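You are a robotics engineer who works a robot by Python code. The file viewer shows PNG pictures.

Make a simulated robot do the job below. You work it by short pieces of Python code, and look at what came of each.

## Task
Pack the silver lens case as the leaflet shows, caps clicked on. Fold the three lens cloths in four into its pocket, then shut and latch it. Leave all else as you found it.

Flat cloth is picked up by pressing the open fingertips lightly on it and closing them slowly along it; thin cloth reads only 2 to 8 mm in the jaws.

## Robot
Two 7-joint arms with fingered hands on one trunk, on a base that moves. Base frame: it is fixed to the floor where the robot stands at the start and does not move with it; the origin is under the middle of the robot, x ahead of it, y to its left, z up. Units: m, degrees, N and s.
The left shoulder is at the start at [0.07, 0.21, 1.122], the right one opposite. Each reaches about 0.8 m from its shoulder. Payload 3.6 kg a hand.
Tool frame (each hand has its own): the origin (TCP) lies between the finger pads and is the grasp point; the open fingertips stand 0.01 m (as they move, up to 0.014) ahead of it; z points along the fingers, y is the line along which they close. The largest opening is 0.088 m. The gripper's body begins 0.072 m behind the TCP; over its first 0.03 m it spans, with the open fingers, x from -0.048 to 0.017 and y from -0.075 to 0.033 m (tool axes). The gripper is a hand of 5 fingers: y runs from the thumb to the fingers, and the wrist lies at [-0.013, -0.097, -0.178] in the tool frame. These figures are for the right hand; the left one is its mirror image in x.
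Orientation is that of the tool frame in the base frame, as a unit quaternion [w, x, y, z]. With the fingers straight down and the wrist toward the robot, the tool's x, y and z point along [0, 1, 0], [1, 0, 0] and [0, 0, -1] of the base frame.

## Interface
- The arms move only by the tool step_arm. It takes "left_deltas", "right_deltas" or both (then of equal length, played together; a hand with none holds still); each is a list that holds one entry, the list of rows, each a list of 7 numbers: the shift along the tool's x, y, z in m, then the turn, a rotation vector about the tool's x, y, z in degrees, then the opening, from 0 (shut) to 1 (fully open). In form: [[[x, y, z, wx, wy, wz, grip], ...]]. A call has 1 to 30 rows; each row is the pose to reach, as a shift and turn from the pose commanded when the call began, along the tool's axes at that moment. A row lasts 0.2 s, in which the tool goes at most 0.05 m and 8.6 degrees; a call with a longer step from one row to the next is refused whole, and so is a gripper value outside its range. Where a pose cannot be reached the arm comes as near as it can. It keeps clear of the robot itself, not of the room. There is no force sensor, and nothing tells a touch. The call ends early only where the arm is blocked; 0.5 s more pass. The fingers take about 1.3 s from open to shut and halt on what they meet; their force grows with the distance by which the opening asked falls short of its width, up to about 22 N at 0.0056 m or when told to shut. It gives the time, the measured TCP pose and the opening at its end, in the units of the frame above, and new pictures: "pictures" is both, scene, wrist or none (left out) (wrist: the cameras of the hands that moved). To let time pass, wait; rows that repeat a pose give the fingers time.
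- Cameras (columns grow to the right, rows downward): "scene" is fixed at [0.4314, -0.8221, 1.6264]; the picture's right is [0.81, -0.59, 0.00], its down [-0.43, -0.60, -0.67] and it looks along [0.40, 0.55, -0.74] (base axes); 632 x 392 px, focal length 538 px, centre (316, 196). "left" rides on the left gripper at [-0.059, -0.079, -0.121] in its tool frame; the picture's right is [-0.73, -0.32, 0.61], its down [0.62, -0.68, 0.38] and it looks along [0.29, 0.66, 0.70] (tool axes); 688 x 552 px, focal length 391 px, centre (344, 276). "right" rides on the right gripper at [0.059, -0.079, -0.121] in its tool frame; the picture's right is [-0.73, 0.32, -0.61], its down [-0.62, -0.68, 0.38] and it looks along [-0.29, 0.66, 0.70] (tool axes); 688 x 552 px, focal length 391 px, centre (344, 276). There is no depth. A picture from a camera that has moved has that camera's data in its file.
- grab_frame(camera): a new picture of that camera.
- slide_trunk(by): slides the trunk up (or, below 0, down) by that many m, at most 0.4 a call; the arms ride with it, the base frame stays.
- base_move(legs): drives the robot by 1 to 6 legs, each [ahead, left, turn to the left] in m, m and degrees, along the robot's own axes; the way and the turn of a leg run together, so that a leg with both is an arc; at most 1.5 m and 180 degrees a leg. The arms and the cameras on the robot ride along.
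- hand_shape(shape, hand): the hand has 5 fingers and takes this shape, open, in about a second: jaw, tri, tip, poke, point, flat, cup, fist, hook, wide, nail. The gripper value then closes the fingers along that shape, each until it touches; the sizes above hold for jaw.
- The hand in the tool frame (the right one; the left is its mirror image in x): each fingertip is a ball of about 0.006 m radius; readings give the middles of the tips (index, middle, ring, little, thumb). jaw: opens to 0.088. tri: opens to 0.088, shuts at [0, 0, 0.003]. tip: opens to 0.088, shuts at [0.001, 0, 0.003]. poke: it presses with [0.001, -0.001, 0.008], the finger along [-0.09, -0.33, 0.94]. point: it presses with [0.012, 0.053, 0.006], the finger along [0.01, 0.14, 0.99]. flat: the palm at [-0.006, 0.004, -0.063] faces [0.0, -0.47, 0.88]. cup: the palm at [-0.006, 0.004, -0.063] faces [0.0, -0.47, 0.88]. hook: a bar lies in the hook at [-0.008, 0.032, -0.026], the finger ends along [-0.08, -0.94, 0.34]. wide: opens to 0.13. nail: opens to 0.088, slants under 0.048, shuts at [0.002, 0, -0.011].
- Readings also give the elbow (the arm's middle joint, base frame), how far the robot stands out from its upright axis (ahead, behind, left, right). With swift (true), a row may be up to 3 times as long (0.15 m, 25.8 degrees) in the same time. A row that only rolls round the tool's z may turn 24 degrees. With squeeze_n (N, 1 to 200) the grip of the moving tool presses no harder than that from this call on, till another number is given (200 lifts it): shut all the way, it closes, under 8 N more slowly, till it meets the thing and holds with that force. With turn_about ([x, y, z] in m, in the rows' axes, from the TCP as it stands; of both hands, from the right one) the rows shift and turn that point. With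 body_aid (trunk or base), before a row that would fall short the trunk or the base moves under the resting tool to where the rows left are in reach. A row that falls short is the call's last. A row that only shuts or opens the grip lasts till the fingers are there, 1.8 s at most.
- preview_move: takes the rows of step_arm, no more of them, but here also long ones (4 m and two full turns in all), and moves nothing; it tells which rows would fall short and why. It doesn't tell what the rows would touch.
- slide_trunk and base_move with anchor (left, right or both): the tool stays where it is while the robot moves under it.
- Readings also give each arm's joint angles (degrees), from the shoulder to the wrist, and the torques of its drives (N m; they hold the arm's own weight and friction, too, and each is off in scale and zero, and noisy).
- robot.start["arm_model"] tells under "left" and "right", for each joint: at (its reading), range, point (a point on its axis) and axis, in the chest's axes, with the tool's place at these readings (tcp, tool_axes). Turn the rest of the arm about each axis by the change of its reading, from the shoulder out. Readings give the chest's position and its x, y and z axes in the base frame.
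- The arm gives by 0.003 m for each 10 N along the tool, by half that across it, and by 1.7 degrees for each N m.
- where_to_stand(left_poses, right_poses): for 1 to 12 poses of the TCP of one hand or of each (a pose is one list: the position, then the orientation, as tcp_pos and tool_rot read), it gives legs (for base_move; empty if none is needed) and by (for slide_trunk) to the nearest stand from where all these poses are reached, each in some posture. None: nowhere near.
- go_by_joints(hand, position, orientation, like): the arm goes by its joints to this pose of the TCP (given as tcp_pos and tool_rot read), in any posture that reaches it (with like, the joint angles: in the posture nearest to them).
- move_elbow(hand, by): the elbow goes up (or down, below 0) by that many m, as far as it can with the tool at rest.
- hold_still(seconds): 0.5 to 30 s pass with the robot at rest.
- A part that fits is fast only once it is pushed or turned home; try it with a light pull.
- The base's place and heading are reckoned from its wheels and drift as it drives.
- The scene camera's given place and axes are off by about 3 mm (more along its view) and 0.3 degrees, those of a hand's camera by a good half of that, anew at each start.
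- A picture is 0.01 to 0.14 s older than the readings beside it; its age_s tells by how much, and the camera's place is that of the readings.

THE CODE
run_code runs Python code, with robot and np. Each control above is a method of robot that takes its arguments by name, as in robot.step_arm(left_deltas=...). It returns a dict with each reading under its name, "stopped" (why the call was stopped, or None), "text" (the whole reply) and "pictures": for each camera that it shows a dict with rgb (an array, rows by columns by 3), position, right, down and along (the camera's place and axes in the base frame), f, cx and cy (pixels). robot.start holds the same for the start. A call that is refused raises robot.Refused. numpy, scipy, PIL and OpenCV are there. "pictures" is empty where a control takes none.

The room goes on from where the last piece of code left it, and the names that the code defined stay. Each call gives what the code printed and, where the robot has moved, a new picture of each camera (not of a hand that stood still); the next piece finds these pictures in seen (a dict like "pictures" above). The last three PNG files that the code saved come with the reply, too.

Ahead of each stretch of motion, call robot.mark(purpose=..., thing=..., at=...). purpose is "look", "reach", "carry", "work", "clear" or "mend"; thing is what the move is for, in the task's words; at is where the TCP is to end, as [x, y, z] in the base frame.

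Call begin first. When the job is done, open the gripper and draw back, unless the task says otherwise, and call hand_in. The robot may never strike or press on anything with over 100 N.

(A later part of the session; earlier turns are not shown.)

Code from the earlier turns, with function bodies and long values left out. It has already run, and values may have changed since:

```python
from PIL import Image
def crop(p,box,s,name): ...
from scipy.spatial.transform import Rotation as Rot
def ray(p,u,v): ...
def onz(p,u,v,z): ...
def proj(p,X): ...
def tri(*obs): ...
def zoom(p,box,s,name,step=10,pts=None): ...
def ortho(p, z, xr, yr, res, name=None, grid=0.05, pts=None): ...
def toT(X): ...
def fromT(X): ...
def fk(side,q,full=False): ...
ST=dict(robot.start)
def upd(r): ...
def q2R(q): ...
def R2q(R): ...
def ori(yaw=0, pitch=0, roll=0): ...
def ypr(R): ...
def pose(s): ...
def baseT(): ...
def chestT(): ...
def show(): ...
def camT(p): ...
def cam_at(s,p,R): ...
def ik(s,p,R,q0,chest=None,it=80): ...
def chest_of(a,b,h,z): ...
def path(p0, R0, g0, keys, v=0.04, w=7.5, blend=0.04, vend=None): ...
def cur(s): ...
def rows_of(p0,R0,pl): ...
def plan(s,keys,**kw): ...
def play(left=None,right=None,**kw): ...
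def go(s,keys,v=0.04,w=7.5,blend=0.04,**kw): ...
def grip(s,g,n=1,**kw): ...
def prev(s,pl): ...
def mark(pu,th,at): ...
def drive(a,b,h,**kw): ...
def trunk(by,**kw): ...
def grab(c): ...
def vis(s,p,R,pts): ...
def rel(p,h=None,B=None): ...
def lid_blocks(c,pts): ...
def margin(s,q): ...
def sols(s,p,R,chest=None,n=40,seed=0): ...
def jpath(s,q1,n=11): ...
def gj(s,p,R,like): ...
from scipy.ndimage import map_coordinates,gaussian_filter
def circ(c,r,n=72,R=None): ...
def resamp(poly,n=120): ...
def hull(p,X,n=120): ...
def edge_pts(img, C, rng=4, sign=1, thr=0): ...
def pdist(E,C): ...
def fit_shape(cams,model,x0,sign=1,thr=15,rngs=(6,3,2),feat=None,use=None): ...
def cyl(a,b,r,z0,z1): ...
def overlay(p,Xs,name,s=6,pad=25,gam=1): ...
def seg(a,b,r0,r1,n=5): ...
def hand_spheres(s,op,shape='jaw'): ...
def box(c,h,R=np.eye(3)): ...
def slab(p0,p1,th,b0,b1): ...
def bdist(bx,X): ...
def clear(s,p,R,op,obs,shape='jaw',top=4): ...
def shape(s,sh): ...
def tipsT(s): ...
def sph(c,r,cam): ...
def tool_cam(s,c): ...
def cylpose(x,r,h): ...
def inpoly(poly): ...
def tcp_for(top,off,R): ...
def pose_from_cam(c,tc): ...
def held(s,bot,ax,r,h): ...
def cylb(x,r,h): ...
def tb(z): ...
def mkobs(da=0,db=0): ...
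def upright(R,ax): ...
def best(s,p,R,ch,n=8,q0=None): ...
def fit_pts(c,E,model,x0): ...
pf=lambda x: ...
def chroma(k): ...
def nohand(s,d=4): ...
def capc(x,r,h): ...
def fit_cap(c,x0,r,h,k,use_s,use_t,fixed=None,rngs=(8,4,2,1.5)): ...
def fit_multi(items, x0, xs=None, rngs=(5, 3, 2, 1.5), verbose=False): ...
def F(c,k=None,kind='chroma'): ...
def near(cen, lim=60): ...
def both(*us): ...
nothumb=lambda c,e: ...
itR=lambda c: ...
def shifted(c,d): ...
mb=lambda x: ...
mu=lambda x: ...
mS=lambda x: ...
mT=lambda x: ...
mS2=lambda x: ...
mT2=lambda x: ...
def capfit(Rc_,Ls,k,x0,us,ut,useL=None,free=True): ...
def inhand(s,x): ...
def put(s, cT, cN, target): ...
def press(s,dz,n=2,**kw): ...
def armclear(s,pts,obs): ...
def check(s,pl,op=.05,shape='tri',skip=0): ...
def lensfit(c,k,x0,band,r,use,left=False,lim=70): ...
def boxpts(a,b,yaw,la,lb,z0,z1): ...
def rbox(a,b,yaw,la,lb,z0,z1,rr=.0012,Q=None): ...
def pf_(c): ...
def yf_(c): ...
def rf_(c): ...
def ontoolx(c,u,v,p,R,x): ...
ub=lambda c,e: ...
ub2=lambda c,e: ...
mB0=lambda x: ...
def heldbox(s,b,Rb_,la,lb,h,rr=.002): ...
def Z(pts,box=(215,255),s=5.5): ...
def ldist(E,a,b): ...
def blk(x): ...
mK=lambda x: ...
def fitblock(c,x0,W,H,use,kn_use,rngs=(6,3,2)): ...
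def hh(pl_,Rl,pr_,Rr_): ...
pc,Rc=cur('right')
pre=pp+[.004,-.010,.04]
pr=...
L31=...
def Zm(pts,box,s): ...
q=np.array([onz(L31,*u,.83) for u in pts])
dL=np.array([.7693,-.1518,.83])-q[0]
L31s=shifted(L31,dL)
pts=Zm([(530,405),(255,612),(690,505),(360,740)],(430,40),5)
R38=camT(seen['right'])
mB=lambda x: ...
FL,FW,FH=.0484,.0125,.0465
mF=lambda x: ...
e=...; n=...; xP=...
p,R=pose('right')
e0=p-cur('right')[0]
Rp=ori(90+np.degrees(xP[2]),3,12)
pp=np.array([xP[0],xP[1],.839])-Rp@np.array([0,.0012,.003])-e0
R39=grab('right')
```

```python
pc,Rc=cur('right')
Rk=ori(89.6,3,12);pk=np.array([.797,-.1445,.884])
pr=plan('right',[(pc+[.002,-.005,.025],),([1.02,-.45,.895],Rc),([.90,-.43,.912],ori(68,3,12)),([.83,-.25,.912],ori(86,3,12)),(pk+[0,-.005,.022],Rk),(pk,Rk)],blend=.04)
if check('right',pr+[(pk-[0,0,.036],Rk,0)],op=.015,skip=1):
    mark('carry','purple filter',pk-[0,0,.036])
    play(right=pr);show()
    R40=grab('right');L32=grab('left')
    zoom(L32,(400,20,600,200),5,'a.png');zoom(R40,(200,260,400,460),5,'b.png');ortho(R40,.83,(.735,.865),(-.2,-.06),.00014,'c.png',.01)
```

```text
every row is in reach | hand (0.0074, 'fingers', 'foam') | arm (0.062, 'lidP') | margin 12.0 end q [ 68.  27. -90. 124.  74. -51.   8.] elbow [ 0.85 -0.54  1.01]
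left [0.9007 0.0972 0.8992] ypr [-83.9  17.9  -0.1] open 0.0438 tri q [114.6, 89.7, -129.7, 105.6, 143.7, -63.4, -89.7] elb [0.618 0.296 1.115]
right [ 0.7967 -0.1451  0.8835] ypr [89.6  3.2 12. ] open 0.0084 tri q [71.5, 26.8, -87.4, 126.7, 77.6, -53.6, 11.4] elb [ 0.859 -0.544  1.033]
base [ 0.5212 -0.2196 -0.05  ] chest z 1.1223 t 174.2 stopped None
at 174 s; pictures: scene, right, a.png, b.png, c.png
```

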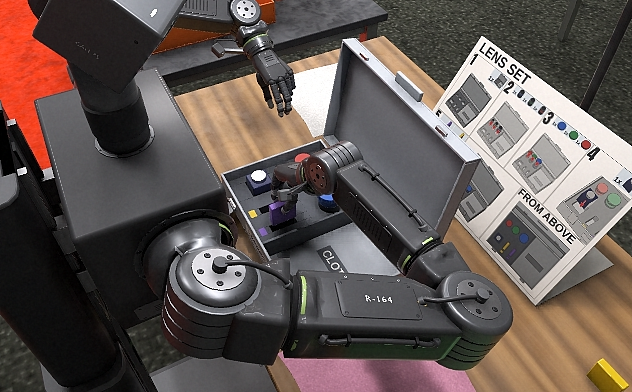

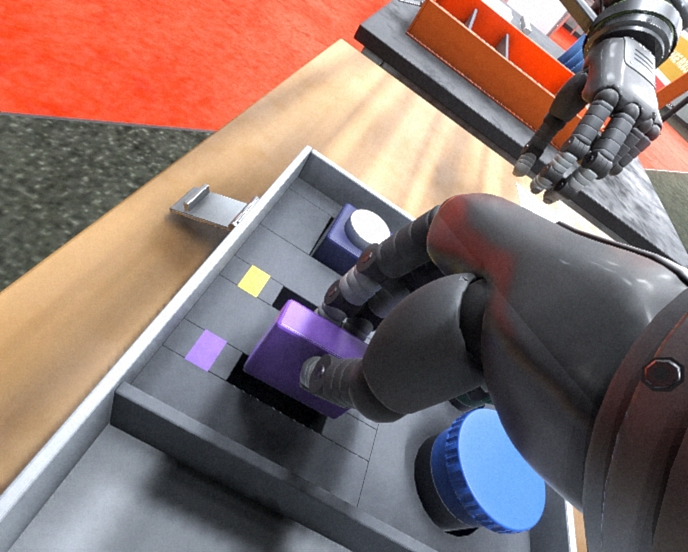

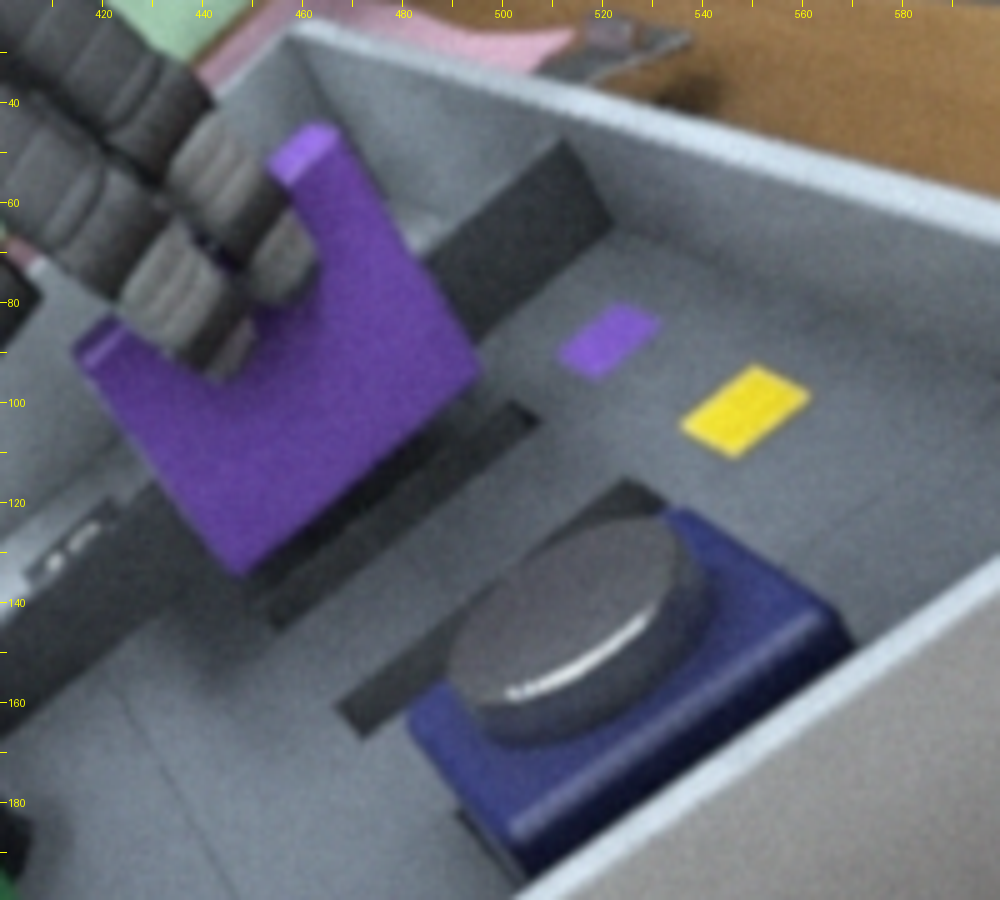

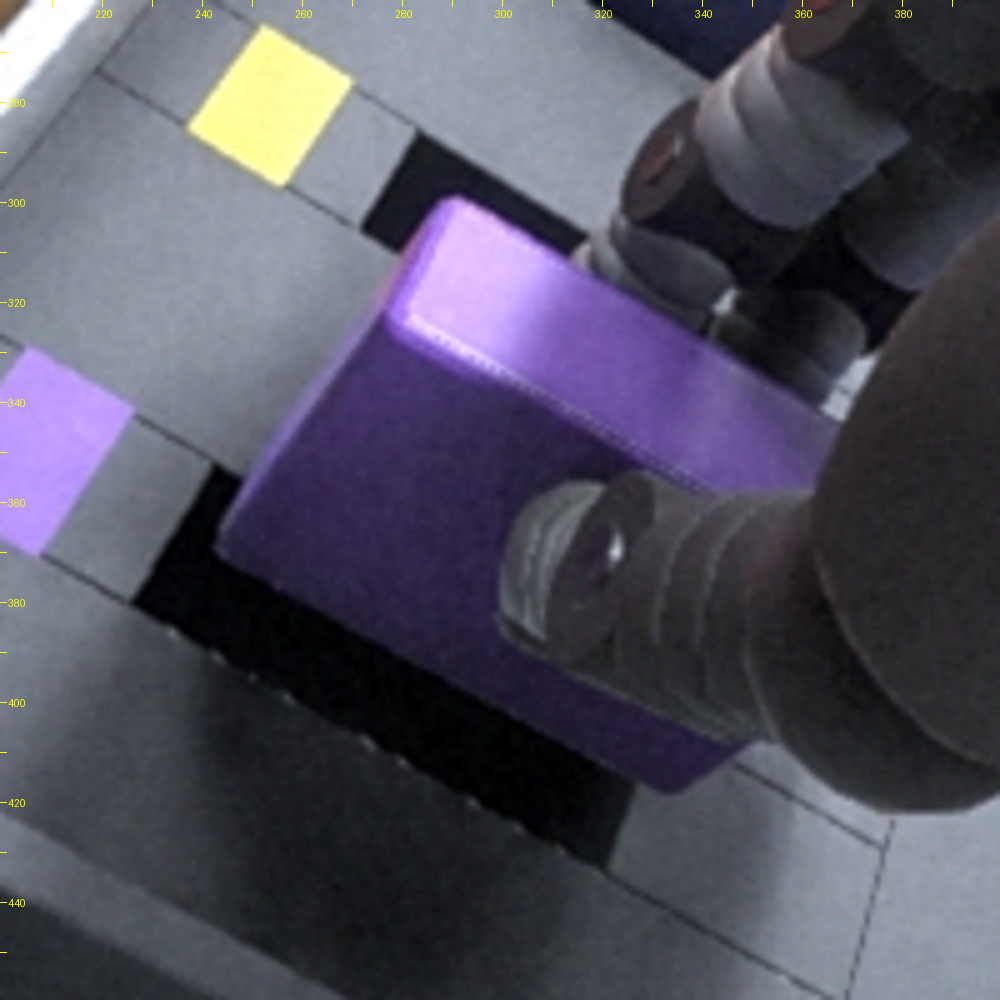

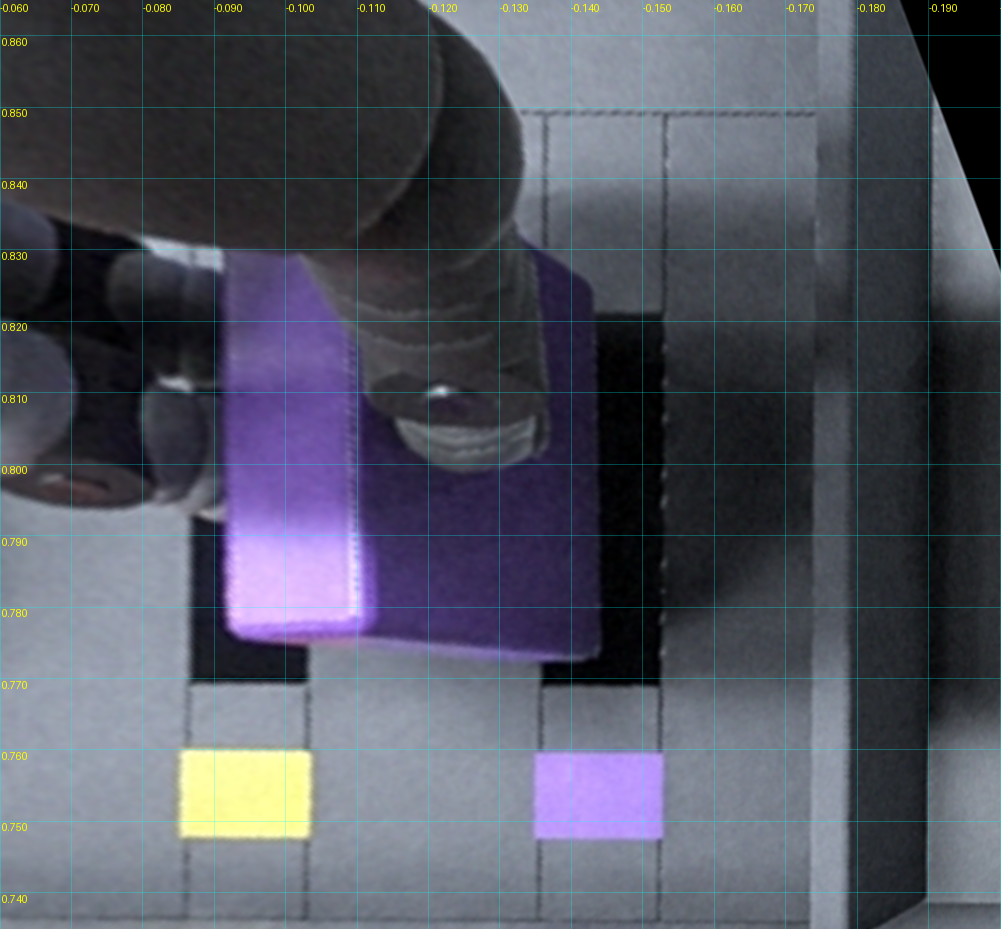

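```python
def rect(a,b,yaw,la,lb,z): return boxpts(a,b,yaw,la,lb,z,z)[:4]
def yf2(c):
    im=c['rgb'].astype(float);return gaussian_filter((-(im[...,0]+im[...,1]-2*im[...,2])/(im.sum(2)+25)*300)[...,None],(.6,.6,0))
def pf2(c):
    im=c['rgb'].astype(float);return gaussian_filter((-(im[...,0]+im[...,2]-2*im[...,1])/(im.sum(2)+25)*400)[...,None],(.6,.6,0))
def tie(Rc_,Lc):
    out=[]
    for c in (Rc_,Lc):
        y,e1,_=fit_multi([(c,yf2(c),1,8,lambda x:rect(x[0],x[1],-.008,.012,.018,.8303),None)],[.754,-.0945],rngs=(6,3,2))
        pu,e2,_=fit_multi([(c,pf2(c),1,8,lambda x:rect(x[0],x[1],-.008,.012,.018,.8303),None)],[.754,-.1445],rngs=(6,3,2));out.append((y,pu));print('labels',y,pu,e1,e2)
    return np.r_[(out[0][0]+out[0][1]-out[1][0]-out[1][1])/2,0],out[0]
dL,lab=tie(R40,L32);print(dL);L32s=shifted(L32,dL)
def fmodel(x,d=None):
    d=x[6:9] if d is None else d
    return rbox(0,0,0,d[0],d[1],0,d[2],.0014)@Rot.from_euler('ZYX',x[3:6]).as_matrix().T+x[:3]
uR=lambda c,e:(e[:,0]<348)&~((e[:,0]>311)&(e[:,1]<345))
uL_=lambda c,e:~((e[:,0]>420)&(e[:,0]<455)&(e[:,1]<88))
x,e,n=fit_multi([(R40,pf2(R40),1,6,fmodel,uR),(L32s,pf2(L32s),1,6,fmodel,uL_)],[.795,-.144,.842,np.pi*0,0,0,.0485,.0127,.047],xs=[1e-3]*3+[.03]*3+[1e-3]*3,rngs=(8,4,2,1.5));print(x,np.degrees(x[3:6]),e,n)
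xF=x
overlay(R40,[fmodel(x),rect(.7951,-.1444,-.008,.0523,.0167,.83)],'a.png');overlay(L32s,[fmodel(x),rect(.7951,-.1444,-.008,.0523,.0167,.83)],'b.png')
```

```text
labels [ 0.7539 -0.0947] [ 0.7537 -0.1439] 0.65 0.45
labels [ 0.7552 -0.0985] [ 0.7549 -0.1485] 0.49 0.48
[-0.0012  0.0042  0.    ]
[ 0.7964 -0.1455  0.8402  0.0398  0.0065 -0.0892  0.0497  0.0095  0.0509] [ 2.2821  0.3697 -5.1131] 0.24 [61, 104]
a.png box [200, 272, 420, 459] scale 5.0
b.png box [388, 18, 533, 171] scale 6
at 174 s; pictures: a.png, b.png
```

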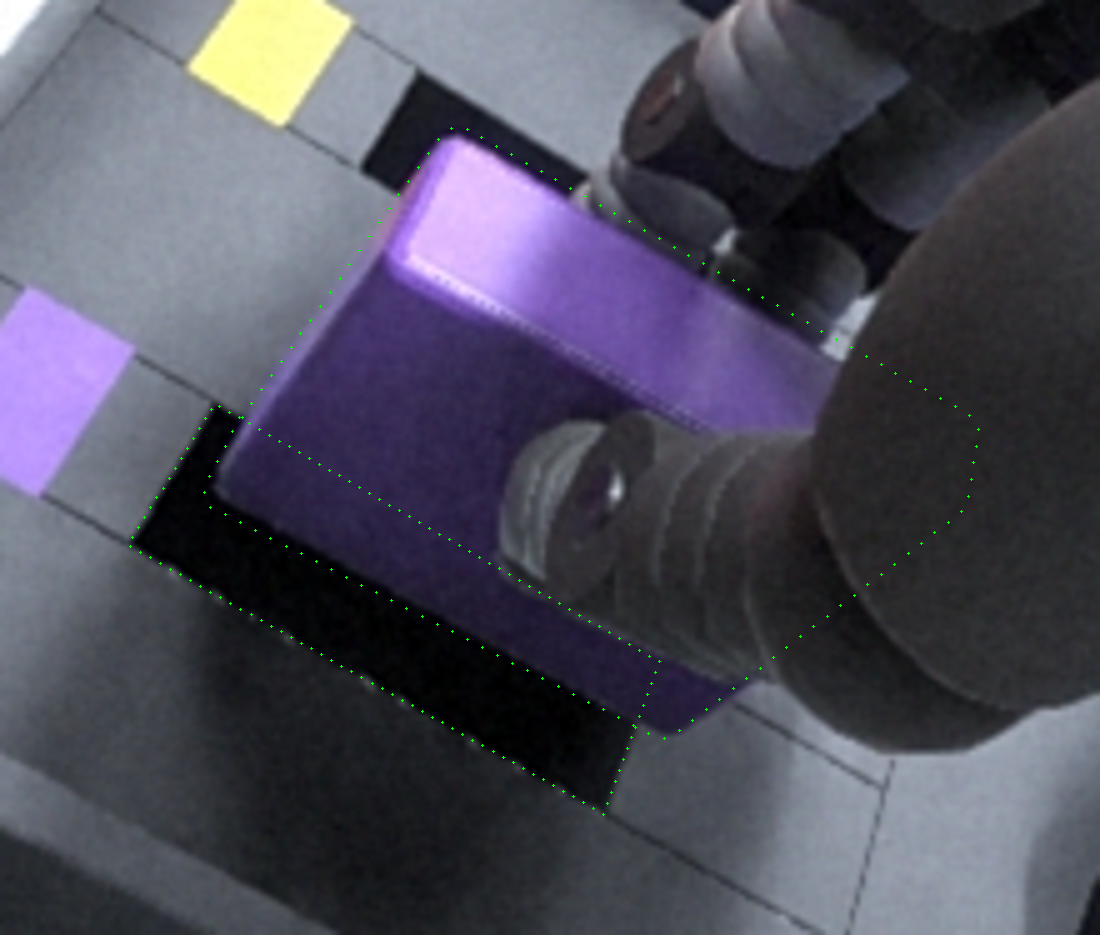

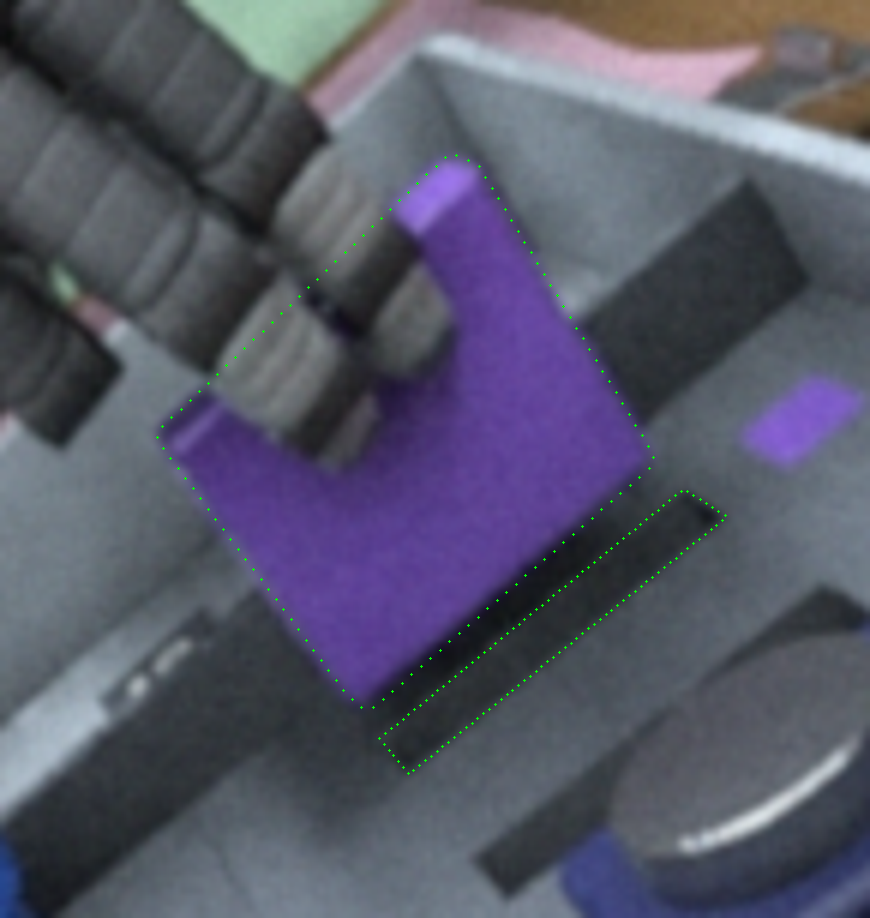

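```python
import inspect
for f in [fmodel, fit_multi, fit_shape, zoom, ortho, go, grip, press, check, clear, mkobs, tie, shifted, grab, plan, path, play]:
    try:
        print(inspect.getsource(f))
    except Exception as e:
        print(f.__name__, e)
show()
```

```text
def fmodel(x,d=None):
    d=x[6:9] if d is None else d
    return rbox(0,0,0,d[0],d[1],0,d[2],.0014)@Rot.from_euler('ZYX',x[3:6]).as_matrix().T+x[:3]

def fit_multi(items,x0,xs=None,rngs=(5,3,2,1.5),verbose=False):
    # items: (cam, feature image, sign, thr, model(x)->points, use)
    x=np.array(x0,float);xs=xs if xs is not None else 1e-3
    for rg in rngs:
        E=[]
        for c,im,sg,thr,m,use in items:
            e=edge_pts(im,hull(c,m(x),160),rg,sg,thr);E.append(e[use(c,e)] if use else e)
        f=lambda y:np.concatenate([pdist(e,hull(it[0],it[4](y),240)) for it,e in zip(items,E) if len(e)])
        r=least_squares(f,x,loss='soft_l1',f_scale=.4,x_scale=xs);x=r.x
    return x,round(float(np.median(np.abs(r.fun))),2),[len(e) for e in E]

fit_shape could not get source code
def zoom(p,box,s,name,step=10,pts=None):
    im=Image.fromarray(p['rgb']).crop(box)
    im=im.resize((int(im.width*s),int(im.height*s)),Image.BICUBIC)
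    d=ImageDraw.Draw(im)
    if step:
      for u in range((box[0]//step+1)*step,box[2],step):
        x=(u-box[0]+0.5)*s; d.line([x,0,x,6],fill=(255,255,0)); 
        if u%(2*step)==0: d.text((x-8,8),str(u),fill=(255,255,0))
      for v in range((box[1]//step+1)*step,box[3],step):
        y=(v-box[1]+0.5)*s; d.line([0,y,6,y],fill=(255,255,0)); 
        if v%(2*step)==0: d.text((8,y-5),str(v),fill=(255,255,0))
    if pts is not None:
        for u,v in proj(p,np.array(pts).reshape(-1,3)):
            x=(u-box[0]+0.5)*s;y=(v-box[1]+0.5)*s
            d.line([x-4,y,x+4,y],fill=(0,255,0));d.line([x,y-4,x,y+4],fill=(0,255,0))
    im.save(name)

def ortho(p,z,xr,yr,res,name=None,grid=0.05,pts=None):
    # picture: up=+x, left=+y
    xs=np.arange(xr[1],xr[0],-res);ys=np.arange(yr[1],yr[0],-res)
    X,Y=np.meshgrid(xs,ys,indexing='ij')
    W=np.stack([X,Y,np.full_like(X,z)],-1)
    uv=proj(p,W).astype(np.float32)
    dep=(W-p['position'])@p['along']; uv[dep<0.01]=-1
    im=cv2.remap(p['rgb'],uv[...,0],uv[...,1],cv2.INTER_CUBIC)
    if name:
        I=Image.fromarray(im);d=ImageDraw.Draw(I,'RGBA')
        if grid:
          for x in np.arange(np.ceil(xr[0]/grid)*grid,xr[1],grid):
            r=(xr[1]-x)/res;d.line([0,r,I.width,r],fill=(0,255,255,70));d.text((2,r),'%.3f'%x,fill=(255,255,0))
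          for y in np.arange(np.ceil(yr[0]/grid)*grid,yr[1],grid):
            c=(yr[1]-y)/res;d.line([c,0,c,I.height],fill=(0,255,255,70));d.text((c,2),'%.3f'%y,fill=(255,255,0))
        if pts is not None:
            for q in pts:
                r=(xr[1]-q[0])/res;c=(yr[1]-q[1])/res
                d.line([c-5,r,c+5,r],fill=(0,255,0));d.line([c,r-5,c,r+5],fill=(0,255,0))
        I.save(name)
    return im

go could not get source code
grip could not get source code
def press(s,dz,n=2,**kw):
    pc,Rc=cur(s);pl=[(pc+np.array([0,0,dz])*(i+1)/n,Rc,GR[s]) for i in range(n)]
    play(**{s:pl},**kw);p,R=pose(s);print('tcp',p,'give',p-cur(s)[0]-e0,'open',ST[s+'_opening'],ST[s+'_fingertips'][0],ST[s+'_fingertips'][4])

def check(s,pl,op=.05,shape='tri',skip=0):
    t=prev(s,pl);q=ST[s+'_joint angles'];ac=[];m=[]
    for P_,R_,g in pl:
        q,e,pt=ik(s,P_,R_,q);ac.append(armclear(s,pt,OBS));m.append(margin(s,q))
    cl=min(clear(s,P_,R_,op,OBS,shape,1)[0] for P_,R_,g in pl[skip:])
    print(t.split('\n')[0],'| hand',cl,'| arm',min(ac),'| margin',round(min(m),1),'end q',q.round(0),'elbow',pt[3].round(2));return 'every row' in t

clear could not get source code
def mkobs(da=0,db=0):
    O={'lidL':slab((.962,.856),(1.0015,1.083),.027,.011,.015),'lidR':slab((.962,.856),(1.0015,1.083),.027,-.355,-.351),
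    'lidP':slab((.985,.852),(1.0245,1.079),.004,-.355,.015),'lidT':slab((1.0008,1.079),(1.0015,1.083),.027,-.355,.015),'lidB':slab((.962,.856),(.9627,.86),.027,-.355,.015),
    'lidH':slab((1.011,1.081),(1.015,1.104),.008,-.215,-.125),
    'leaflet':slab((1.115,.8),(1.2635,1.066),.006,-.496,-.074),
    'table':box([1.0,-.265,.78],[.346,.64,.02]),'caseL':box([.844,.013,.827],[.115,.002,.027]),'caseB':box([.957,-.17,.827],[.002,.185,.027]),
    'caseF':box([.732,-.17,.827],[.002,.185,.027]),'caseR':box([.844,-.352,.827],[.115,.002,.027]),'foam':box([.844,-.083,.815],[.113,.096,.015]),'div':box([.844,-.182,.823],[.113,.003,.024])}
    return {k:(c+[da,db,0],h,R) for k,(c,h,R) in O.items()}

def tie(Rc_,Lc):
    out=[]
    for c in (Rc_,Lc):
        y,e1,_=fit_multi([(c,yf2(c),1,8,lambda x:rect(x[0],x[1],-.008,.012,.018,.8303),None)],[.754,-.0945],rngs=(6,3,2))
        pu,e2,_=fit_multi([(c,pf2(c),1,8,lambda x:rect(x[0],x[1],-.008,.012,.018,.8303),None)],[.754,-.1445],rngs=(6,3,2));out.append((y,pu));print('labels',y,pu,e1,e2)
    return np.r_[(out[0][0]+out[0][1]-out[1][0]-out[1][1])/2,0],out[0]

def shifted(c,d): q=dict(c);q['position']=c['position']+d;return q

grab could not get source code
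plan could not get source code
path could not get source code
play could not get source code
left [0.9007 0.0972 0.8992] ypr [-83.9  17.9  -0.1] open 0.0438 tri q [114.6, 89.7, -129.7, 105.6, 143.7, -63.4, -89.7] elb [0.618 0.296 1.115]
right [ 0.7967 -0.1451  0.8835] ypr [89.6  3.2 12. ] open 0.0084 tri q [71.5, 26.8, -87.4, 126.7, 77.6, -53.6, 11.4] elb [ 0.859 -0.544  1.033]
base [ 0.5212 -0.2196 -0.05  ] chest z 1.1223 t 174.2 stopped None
at 174 s; pictures: none, as the robot has not moved
```

```python
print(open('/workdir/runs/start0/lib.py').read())
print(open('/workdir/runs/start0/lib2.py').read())
R41=grab('right');L41=grab('left');S41=grab('scene')
Image.fromarray(R41['rgb']).save('r.png');Image.fromarray(L41['rgb']).save('l.png');Image.fromarray(S41['rgb']).resize((1264,784),Image.BICUBIC).save('s.png')
```

```text
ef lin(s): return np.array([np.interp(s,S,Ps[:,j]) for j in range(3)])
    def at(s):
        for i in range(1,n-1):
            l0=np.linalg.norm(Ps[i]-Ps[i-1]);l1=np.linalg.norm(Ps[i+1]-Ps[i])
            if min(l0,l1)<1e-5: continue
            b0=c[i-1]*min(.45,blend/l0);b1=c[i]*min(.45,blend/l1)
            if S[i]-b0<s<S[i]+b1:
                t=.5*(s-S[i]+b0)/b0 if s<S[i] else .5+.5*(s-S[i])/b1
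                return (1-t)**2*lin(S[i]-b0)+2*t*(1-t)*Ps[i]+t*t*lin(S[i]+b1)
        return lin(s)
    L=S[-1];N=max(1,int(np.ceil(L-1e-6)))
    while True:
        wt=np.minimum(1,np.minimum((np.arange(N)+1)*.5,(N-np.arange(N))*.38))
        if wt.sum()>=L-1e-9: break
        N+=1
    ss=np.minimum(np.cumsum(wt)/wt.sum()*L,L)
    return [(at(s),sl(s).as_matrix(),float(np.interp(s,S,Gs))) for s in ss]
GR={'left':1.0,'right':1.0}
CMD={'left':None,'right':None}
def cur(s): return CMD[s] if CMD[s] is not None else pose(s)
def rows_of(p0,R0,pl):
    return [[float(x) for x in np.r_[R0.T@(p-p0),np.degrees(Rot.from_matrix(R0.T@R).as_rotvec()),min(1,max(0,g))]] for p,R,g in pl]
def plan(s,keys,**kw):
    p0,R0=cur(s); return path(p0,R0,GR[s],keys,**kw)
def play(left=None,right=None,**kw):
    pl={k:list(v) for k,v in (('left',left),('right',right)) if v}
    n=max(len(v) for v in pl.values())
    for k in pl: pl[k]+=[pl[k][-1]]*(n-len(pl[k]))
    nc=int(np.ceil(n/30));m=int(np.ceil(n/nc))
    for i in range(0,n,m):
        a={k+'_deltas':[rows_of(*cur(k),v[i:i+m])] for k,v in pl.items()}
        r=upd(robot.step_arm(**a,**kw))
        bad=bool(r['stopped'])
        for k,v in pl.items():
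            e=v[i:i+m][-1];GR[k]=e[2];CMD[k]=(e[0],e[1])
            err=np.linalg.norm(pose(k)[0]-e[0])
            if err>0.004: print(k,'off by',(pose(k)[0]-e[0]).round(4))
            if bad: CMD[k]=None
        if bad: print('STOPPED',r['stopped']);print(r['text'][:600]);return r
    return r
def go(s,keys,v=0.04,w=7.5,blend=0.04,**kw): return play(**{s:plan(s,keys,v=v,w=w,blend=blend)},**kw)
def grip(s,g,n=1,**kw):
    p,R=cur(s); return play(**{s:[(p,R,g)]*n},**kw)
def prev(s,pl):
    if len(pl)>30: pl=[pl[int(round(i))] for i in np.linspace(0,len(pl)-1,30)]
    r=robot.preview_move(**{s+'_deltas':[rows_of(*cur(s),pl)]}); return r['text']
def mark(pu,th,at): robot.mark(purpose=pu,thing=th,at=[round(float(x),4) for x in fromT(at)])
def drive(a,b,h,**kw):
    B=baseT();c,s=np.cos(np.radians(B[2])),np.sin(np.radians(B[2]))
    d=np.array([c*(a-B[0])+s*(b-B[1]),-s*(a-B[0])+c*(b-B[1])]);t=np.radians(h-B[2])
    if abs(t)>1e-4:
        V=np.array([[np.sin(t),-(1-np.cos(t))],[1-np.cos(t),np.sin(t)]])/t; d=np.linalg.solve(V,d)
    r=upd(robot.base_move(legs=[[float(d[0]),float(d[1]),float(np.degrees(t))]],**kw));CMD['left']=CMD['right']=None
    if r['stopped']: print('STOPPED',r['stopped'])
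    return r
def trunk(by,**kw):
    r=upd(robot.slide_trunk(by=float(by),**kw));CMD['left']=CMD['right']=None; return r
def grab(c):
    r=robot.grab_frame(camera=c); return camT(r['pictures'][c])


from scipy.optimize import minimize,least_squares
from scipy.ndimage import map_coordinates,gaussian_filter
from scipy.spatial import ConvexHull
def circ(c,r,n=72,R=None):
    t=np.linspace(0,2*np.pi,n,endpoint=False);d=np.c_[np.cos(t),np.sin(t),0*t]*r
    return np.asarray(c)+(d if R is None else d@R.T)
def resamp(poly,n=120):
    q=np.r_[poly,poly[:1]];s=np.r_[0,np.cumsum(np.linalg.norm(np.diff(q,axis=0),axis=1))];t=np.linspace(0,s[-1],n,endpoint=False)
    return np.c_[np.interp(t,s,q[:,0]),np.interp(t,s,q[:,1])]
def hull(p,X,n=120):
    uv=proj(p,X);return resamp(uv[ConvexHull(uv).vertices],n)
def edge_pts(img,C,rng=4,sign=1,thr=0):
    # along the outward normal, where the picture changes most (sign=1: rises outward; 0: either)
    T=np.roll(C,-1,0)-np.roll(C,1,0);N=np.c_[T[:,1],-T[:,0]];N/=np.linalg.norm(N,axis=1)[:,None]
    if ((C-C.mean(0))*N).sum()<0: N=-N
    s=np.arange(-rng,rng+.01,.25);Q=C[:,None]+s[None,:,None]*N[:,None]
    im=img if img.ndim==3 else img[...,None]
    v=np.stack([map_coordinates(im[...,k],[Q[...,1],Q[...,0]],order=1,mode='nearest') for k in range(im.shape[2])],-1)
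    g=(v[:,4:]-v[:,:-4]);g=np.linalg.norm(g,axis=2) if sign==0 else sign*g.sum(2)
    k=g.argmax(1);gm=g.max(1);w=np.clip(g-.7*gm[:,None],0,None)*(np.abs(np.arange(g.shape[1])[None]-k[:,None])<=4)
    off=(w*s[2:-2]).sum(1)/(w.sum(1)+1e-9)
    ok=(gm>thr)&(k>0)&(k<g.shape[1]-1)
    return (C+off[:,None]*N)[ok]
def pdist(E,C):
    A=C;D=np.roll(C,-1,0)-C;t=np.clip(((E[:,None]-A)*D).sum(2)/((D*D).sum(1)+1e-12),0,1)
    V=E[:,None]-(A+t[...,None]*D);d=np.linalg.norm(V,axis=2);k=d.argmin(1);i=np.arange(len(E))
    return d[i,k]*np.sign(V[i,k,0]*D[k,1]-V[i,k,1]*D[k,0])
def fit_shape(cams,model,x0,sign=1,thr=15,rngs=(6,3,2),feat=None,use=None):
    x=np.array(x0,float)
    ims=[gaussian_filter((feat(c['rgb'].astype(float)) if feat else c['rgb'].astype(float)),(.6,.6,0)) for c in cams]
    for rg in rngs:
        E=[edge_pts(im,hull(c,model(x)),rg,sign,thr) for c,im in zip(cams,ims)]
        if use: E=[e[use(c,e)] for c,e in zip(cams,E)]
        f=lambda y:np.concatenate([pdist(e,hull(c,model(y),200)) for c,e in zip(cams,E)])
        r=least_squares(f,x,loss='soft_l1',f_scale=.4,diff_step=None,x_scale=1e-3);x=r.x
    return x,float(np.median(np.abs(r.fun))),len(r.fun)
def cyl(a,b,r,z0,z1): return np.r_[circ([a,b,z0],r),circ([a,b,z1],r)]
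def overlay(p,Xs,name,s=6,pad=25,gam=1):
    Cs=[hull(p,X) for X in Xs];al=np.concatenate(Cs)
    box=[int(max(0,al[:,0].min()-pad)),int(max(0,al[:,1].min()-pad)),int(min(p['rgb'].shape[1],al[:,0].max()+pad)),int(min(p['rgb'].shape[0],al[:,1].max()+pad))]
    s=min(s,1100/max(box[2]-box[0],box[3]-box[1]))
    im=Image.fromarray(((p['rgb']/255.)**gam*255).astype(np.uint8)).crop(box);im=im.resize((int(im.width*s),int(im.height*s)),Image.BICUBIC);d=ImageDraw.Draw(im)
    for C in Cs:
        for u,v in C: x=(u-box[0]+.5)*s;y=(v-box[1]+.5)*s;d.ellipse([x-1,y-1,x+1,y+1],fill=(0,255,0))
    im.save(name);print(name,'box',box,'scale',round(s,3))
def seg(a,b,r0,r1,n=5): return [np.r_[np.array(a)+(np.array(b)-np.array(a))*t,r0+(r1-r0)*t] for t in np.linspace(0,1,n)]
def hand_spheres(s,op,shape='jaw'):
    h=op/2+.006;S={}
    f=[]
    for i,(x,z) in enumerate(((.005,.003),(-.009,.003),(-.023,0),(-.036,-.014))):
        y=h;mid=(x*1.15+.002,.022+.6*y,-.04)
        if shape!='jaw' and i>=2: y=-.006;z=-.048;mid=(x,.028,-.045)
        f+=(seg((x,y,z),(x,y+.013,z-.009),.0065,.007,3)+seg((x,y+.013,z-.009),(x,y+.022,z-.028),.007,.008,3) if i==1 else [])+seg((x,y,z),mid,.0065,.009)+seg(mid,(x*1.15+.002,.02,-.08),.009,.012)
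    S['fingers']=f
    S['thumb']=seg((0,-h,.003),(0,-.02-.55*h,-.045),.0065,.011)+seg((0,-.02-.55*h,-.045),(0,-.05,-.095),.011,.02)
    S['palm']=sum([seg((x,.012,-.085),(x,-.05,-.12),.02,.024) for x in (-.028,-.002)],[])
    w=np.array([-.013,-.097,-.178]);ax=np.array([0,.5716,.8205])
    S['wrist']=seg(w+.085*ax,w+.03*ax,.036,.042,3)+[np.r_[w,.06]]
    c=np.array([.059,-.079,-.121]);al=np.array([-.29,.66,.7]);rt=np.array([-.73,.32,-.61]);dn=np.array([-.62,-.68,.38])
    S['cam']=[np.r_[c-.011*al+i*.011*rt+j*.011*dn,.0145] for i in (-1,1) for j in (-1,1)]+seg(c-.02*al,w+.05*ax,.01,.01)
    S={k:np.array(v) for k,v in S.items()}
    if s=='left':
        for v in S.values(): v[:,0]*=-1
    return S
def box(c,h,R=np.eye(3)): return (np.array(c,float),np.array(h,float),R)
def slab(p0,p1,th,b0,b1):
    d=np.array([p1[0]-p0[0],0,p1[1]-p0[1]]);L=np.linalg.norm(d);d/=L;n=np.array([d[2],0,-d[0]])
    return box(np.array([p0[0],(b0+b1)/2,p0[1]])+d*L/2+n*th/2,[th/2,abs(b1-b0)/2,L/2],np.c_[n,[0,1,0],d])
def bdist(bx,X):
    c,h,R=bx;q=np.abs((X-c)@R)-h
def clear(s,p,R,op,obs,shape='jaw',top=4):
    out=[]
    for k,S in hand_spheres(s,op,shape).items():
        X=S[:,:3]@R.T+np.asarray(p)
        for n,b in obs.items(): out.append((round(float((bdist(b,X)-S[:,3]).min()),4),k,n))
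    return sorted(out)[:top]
at 174 s; pictures: r.png, l.png, s.png
```

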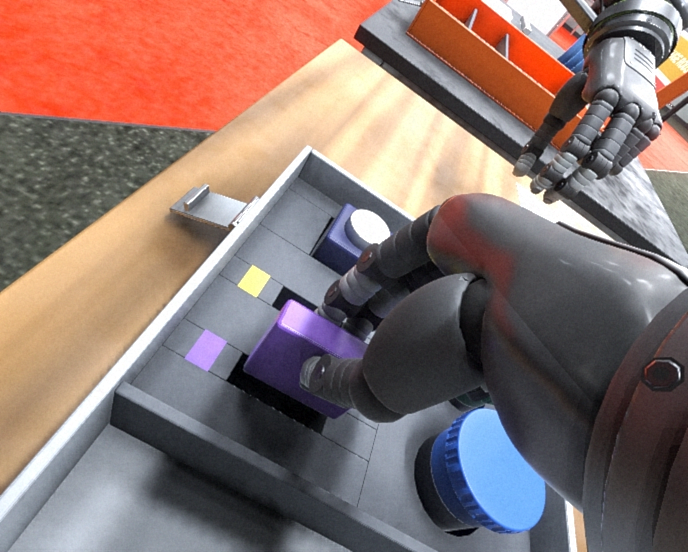

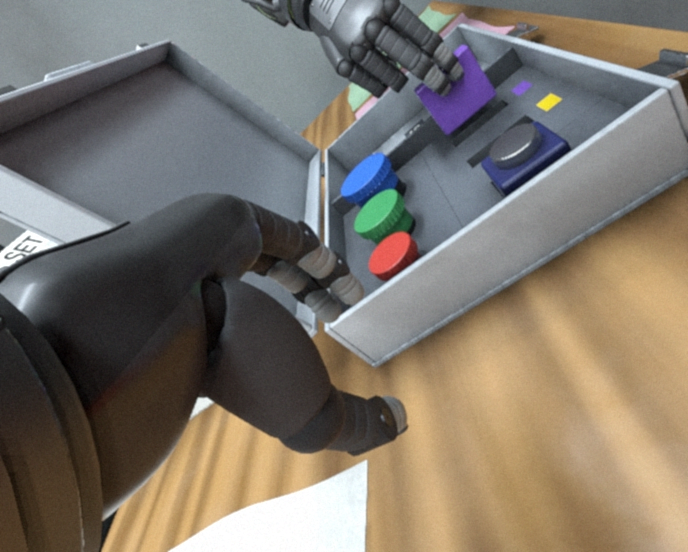

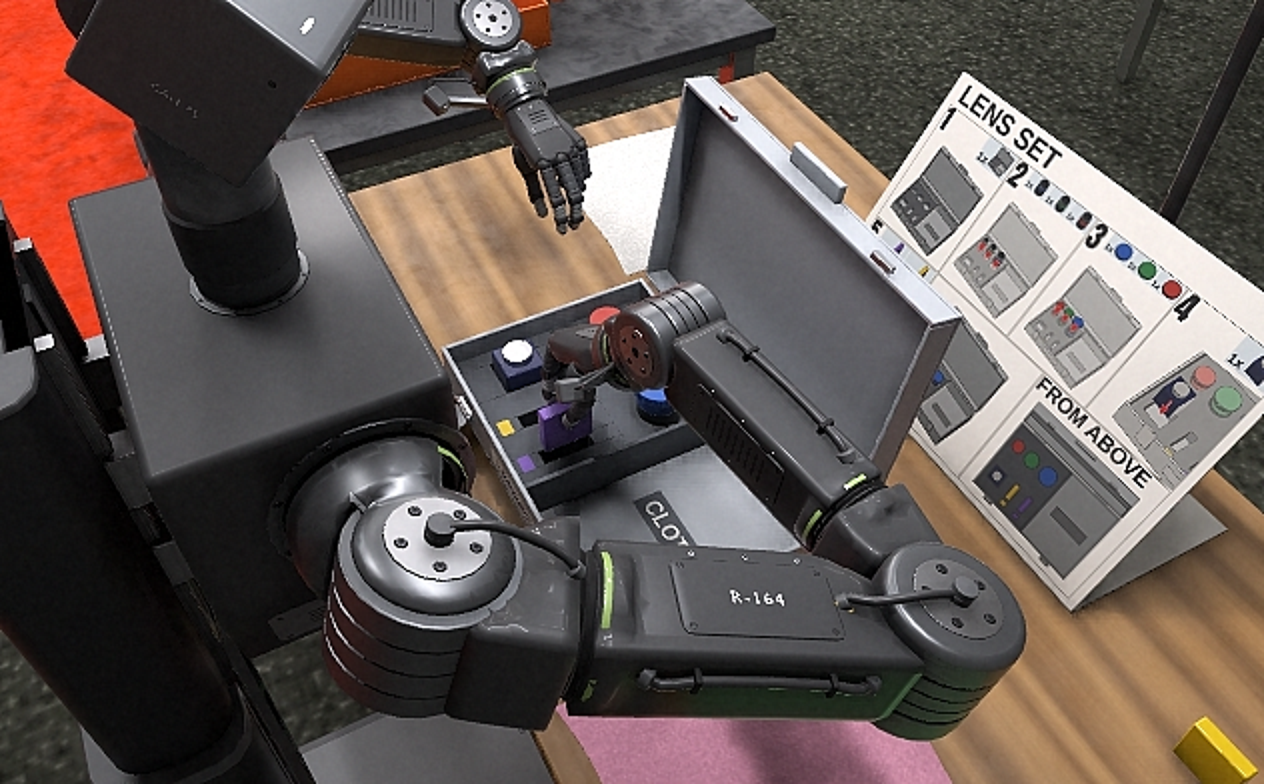

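```python
dL=np.array([-0.0012,0.0042,0]);L41s=shifted(L41,dL)
d=(0.0484,0.0127,0.047)
x0=np.array([.7955,-.1450,.8415,0,0,0])
slot=rect(.7951,-.1444,np.radians(-.45),.0523/2,.0167/2,.83) if False else None
overlay(R41,[fmodel(x0,d)],'a.png',s=8,pad=30,gam=.7)
overlay(L41s,[fmodel(x0,d)],'b.png',s=8,pad=30,gam=.7)
```

```text
a.png box [209, 272, 417, 450] scale 5.288
b.png box [386, 15, 526, 163] scale 7.432
at 174 s; pictures: a.png, b.png
```

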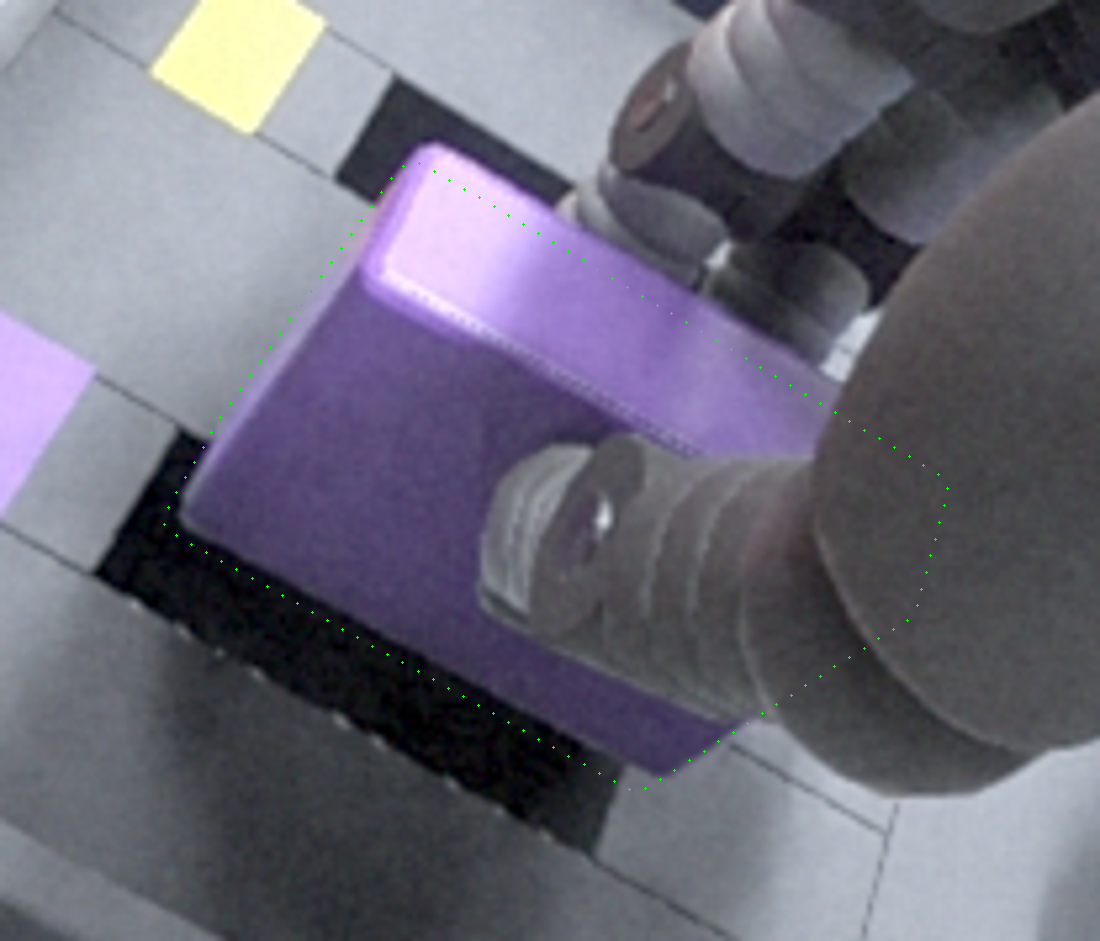

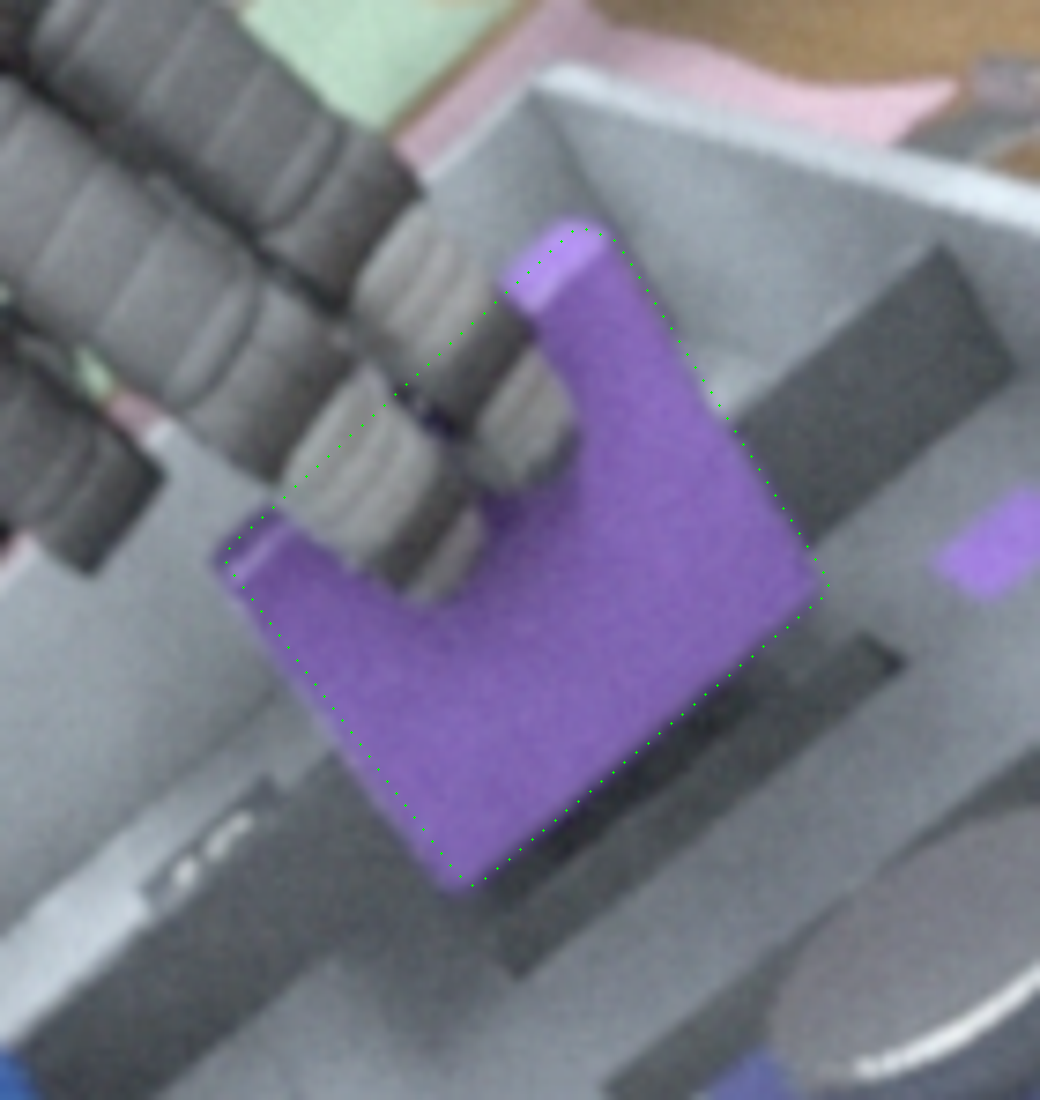

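```python
mark('carry','purple filter',[.7958,-.1452,.8480])
pc,Rc=cur('right');print(pc,pose('right')[0])
pl=[(pc+np.array([-.0006,0,-.005]),Rc,0),(pc+np.array([-.0009,-.0001,-.0095]),Rc,0)]
play(right=pl);show()
R42=grab('right');L42=shifted(grab('left'),dL)
x0=np.array([.7953,-.1444,.8325,-.008,0,0])
overlay(R42,[fmodel(x0,d)],'a.png',s=8,pad=30,gam=.6)
overlay(L42,[fmodel(x0,d)],'b.png',s=8,pad=30,gam=.7)
```

```text
[ 0.797  -0.1445  0.884 ] [ 0.7967 -0.1451  0.8835]
left [0.9007 0.0976 0.8991] ypr [-83.9  18.   -0.2] open 0.0438 tri q [114.5, 89.7, -129.7, 105.5, 143.8, -63.4, -89.7] elb [0.618 0.296 1.115]
right [ 0.7963 -0.1453  0.8743] ypr [89.6  3.1 11.9] open 0.0084 tri q [70.4, 26.9, -88.2, 126.4, 76.3, -53.0, 10.9] elb [ 0.857 -0.546  1.027]
base [ 0.5212 -0.2196 -0.05  ] chest z 1.1223 t 174.9 stopped None
a.png box [210, 270, 418, 449] scale 5.288
b.png box [392, 24, 532, 170] scale 7.534
at 175 s; pictures: scene, right, a.png, b.png
```

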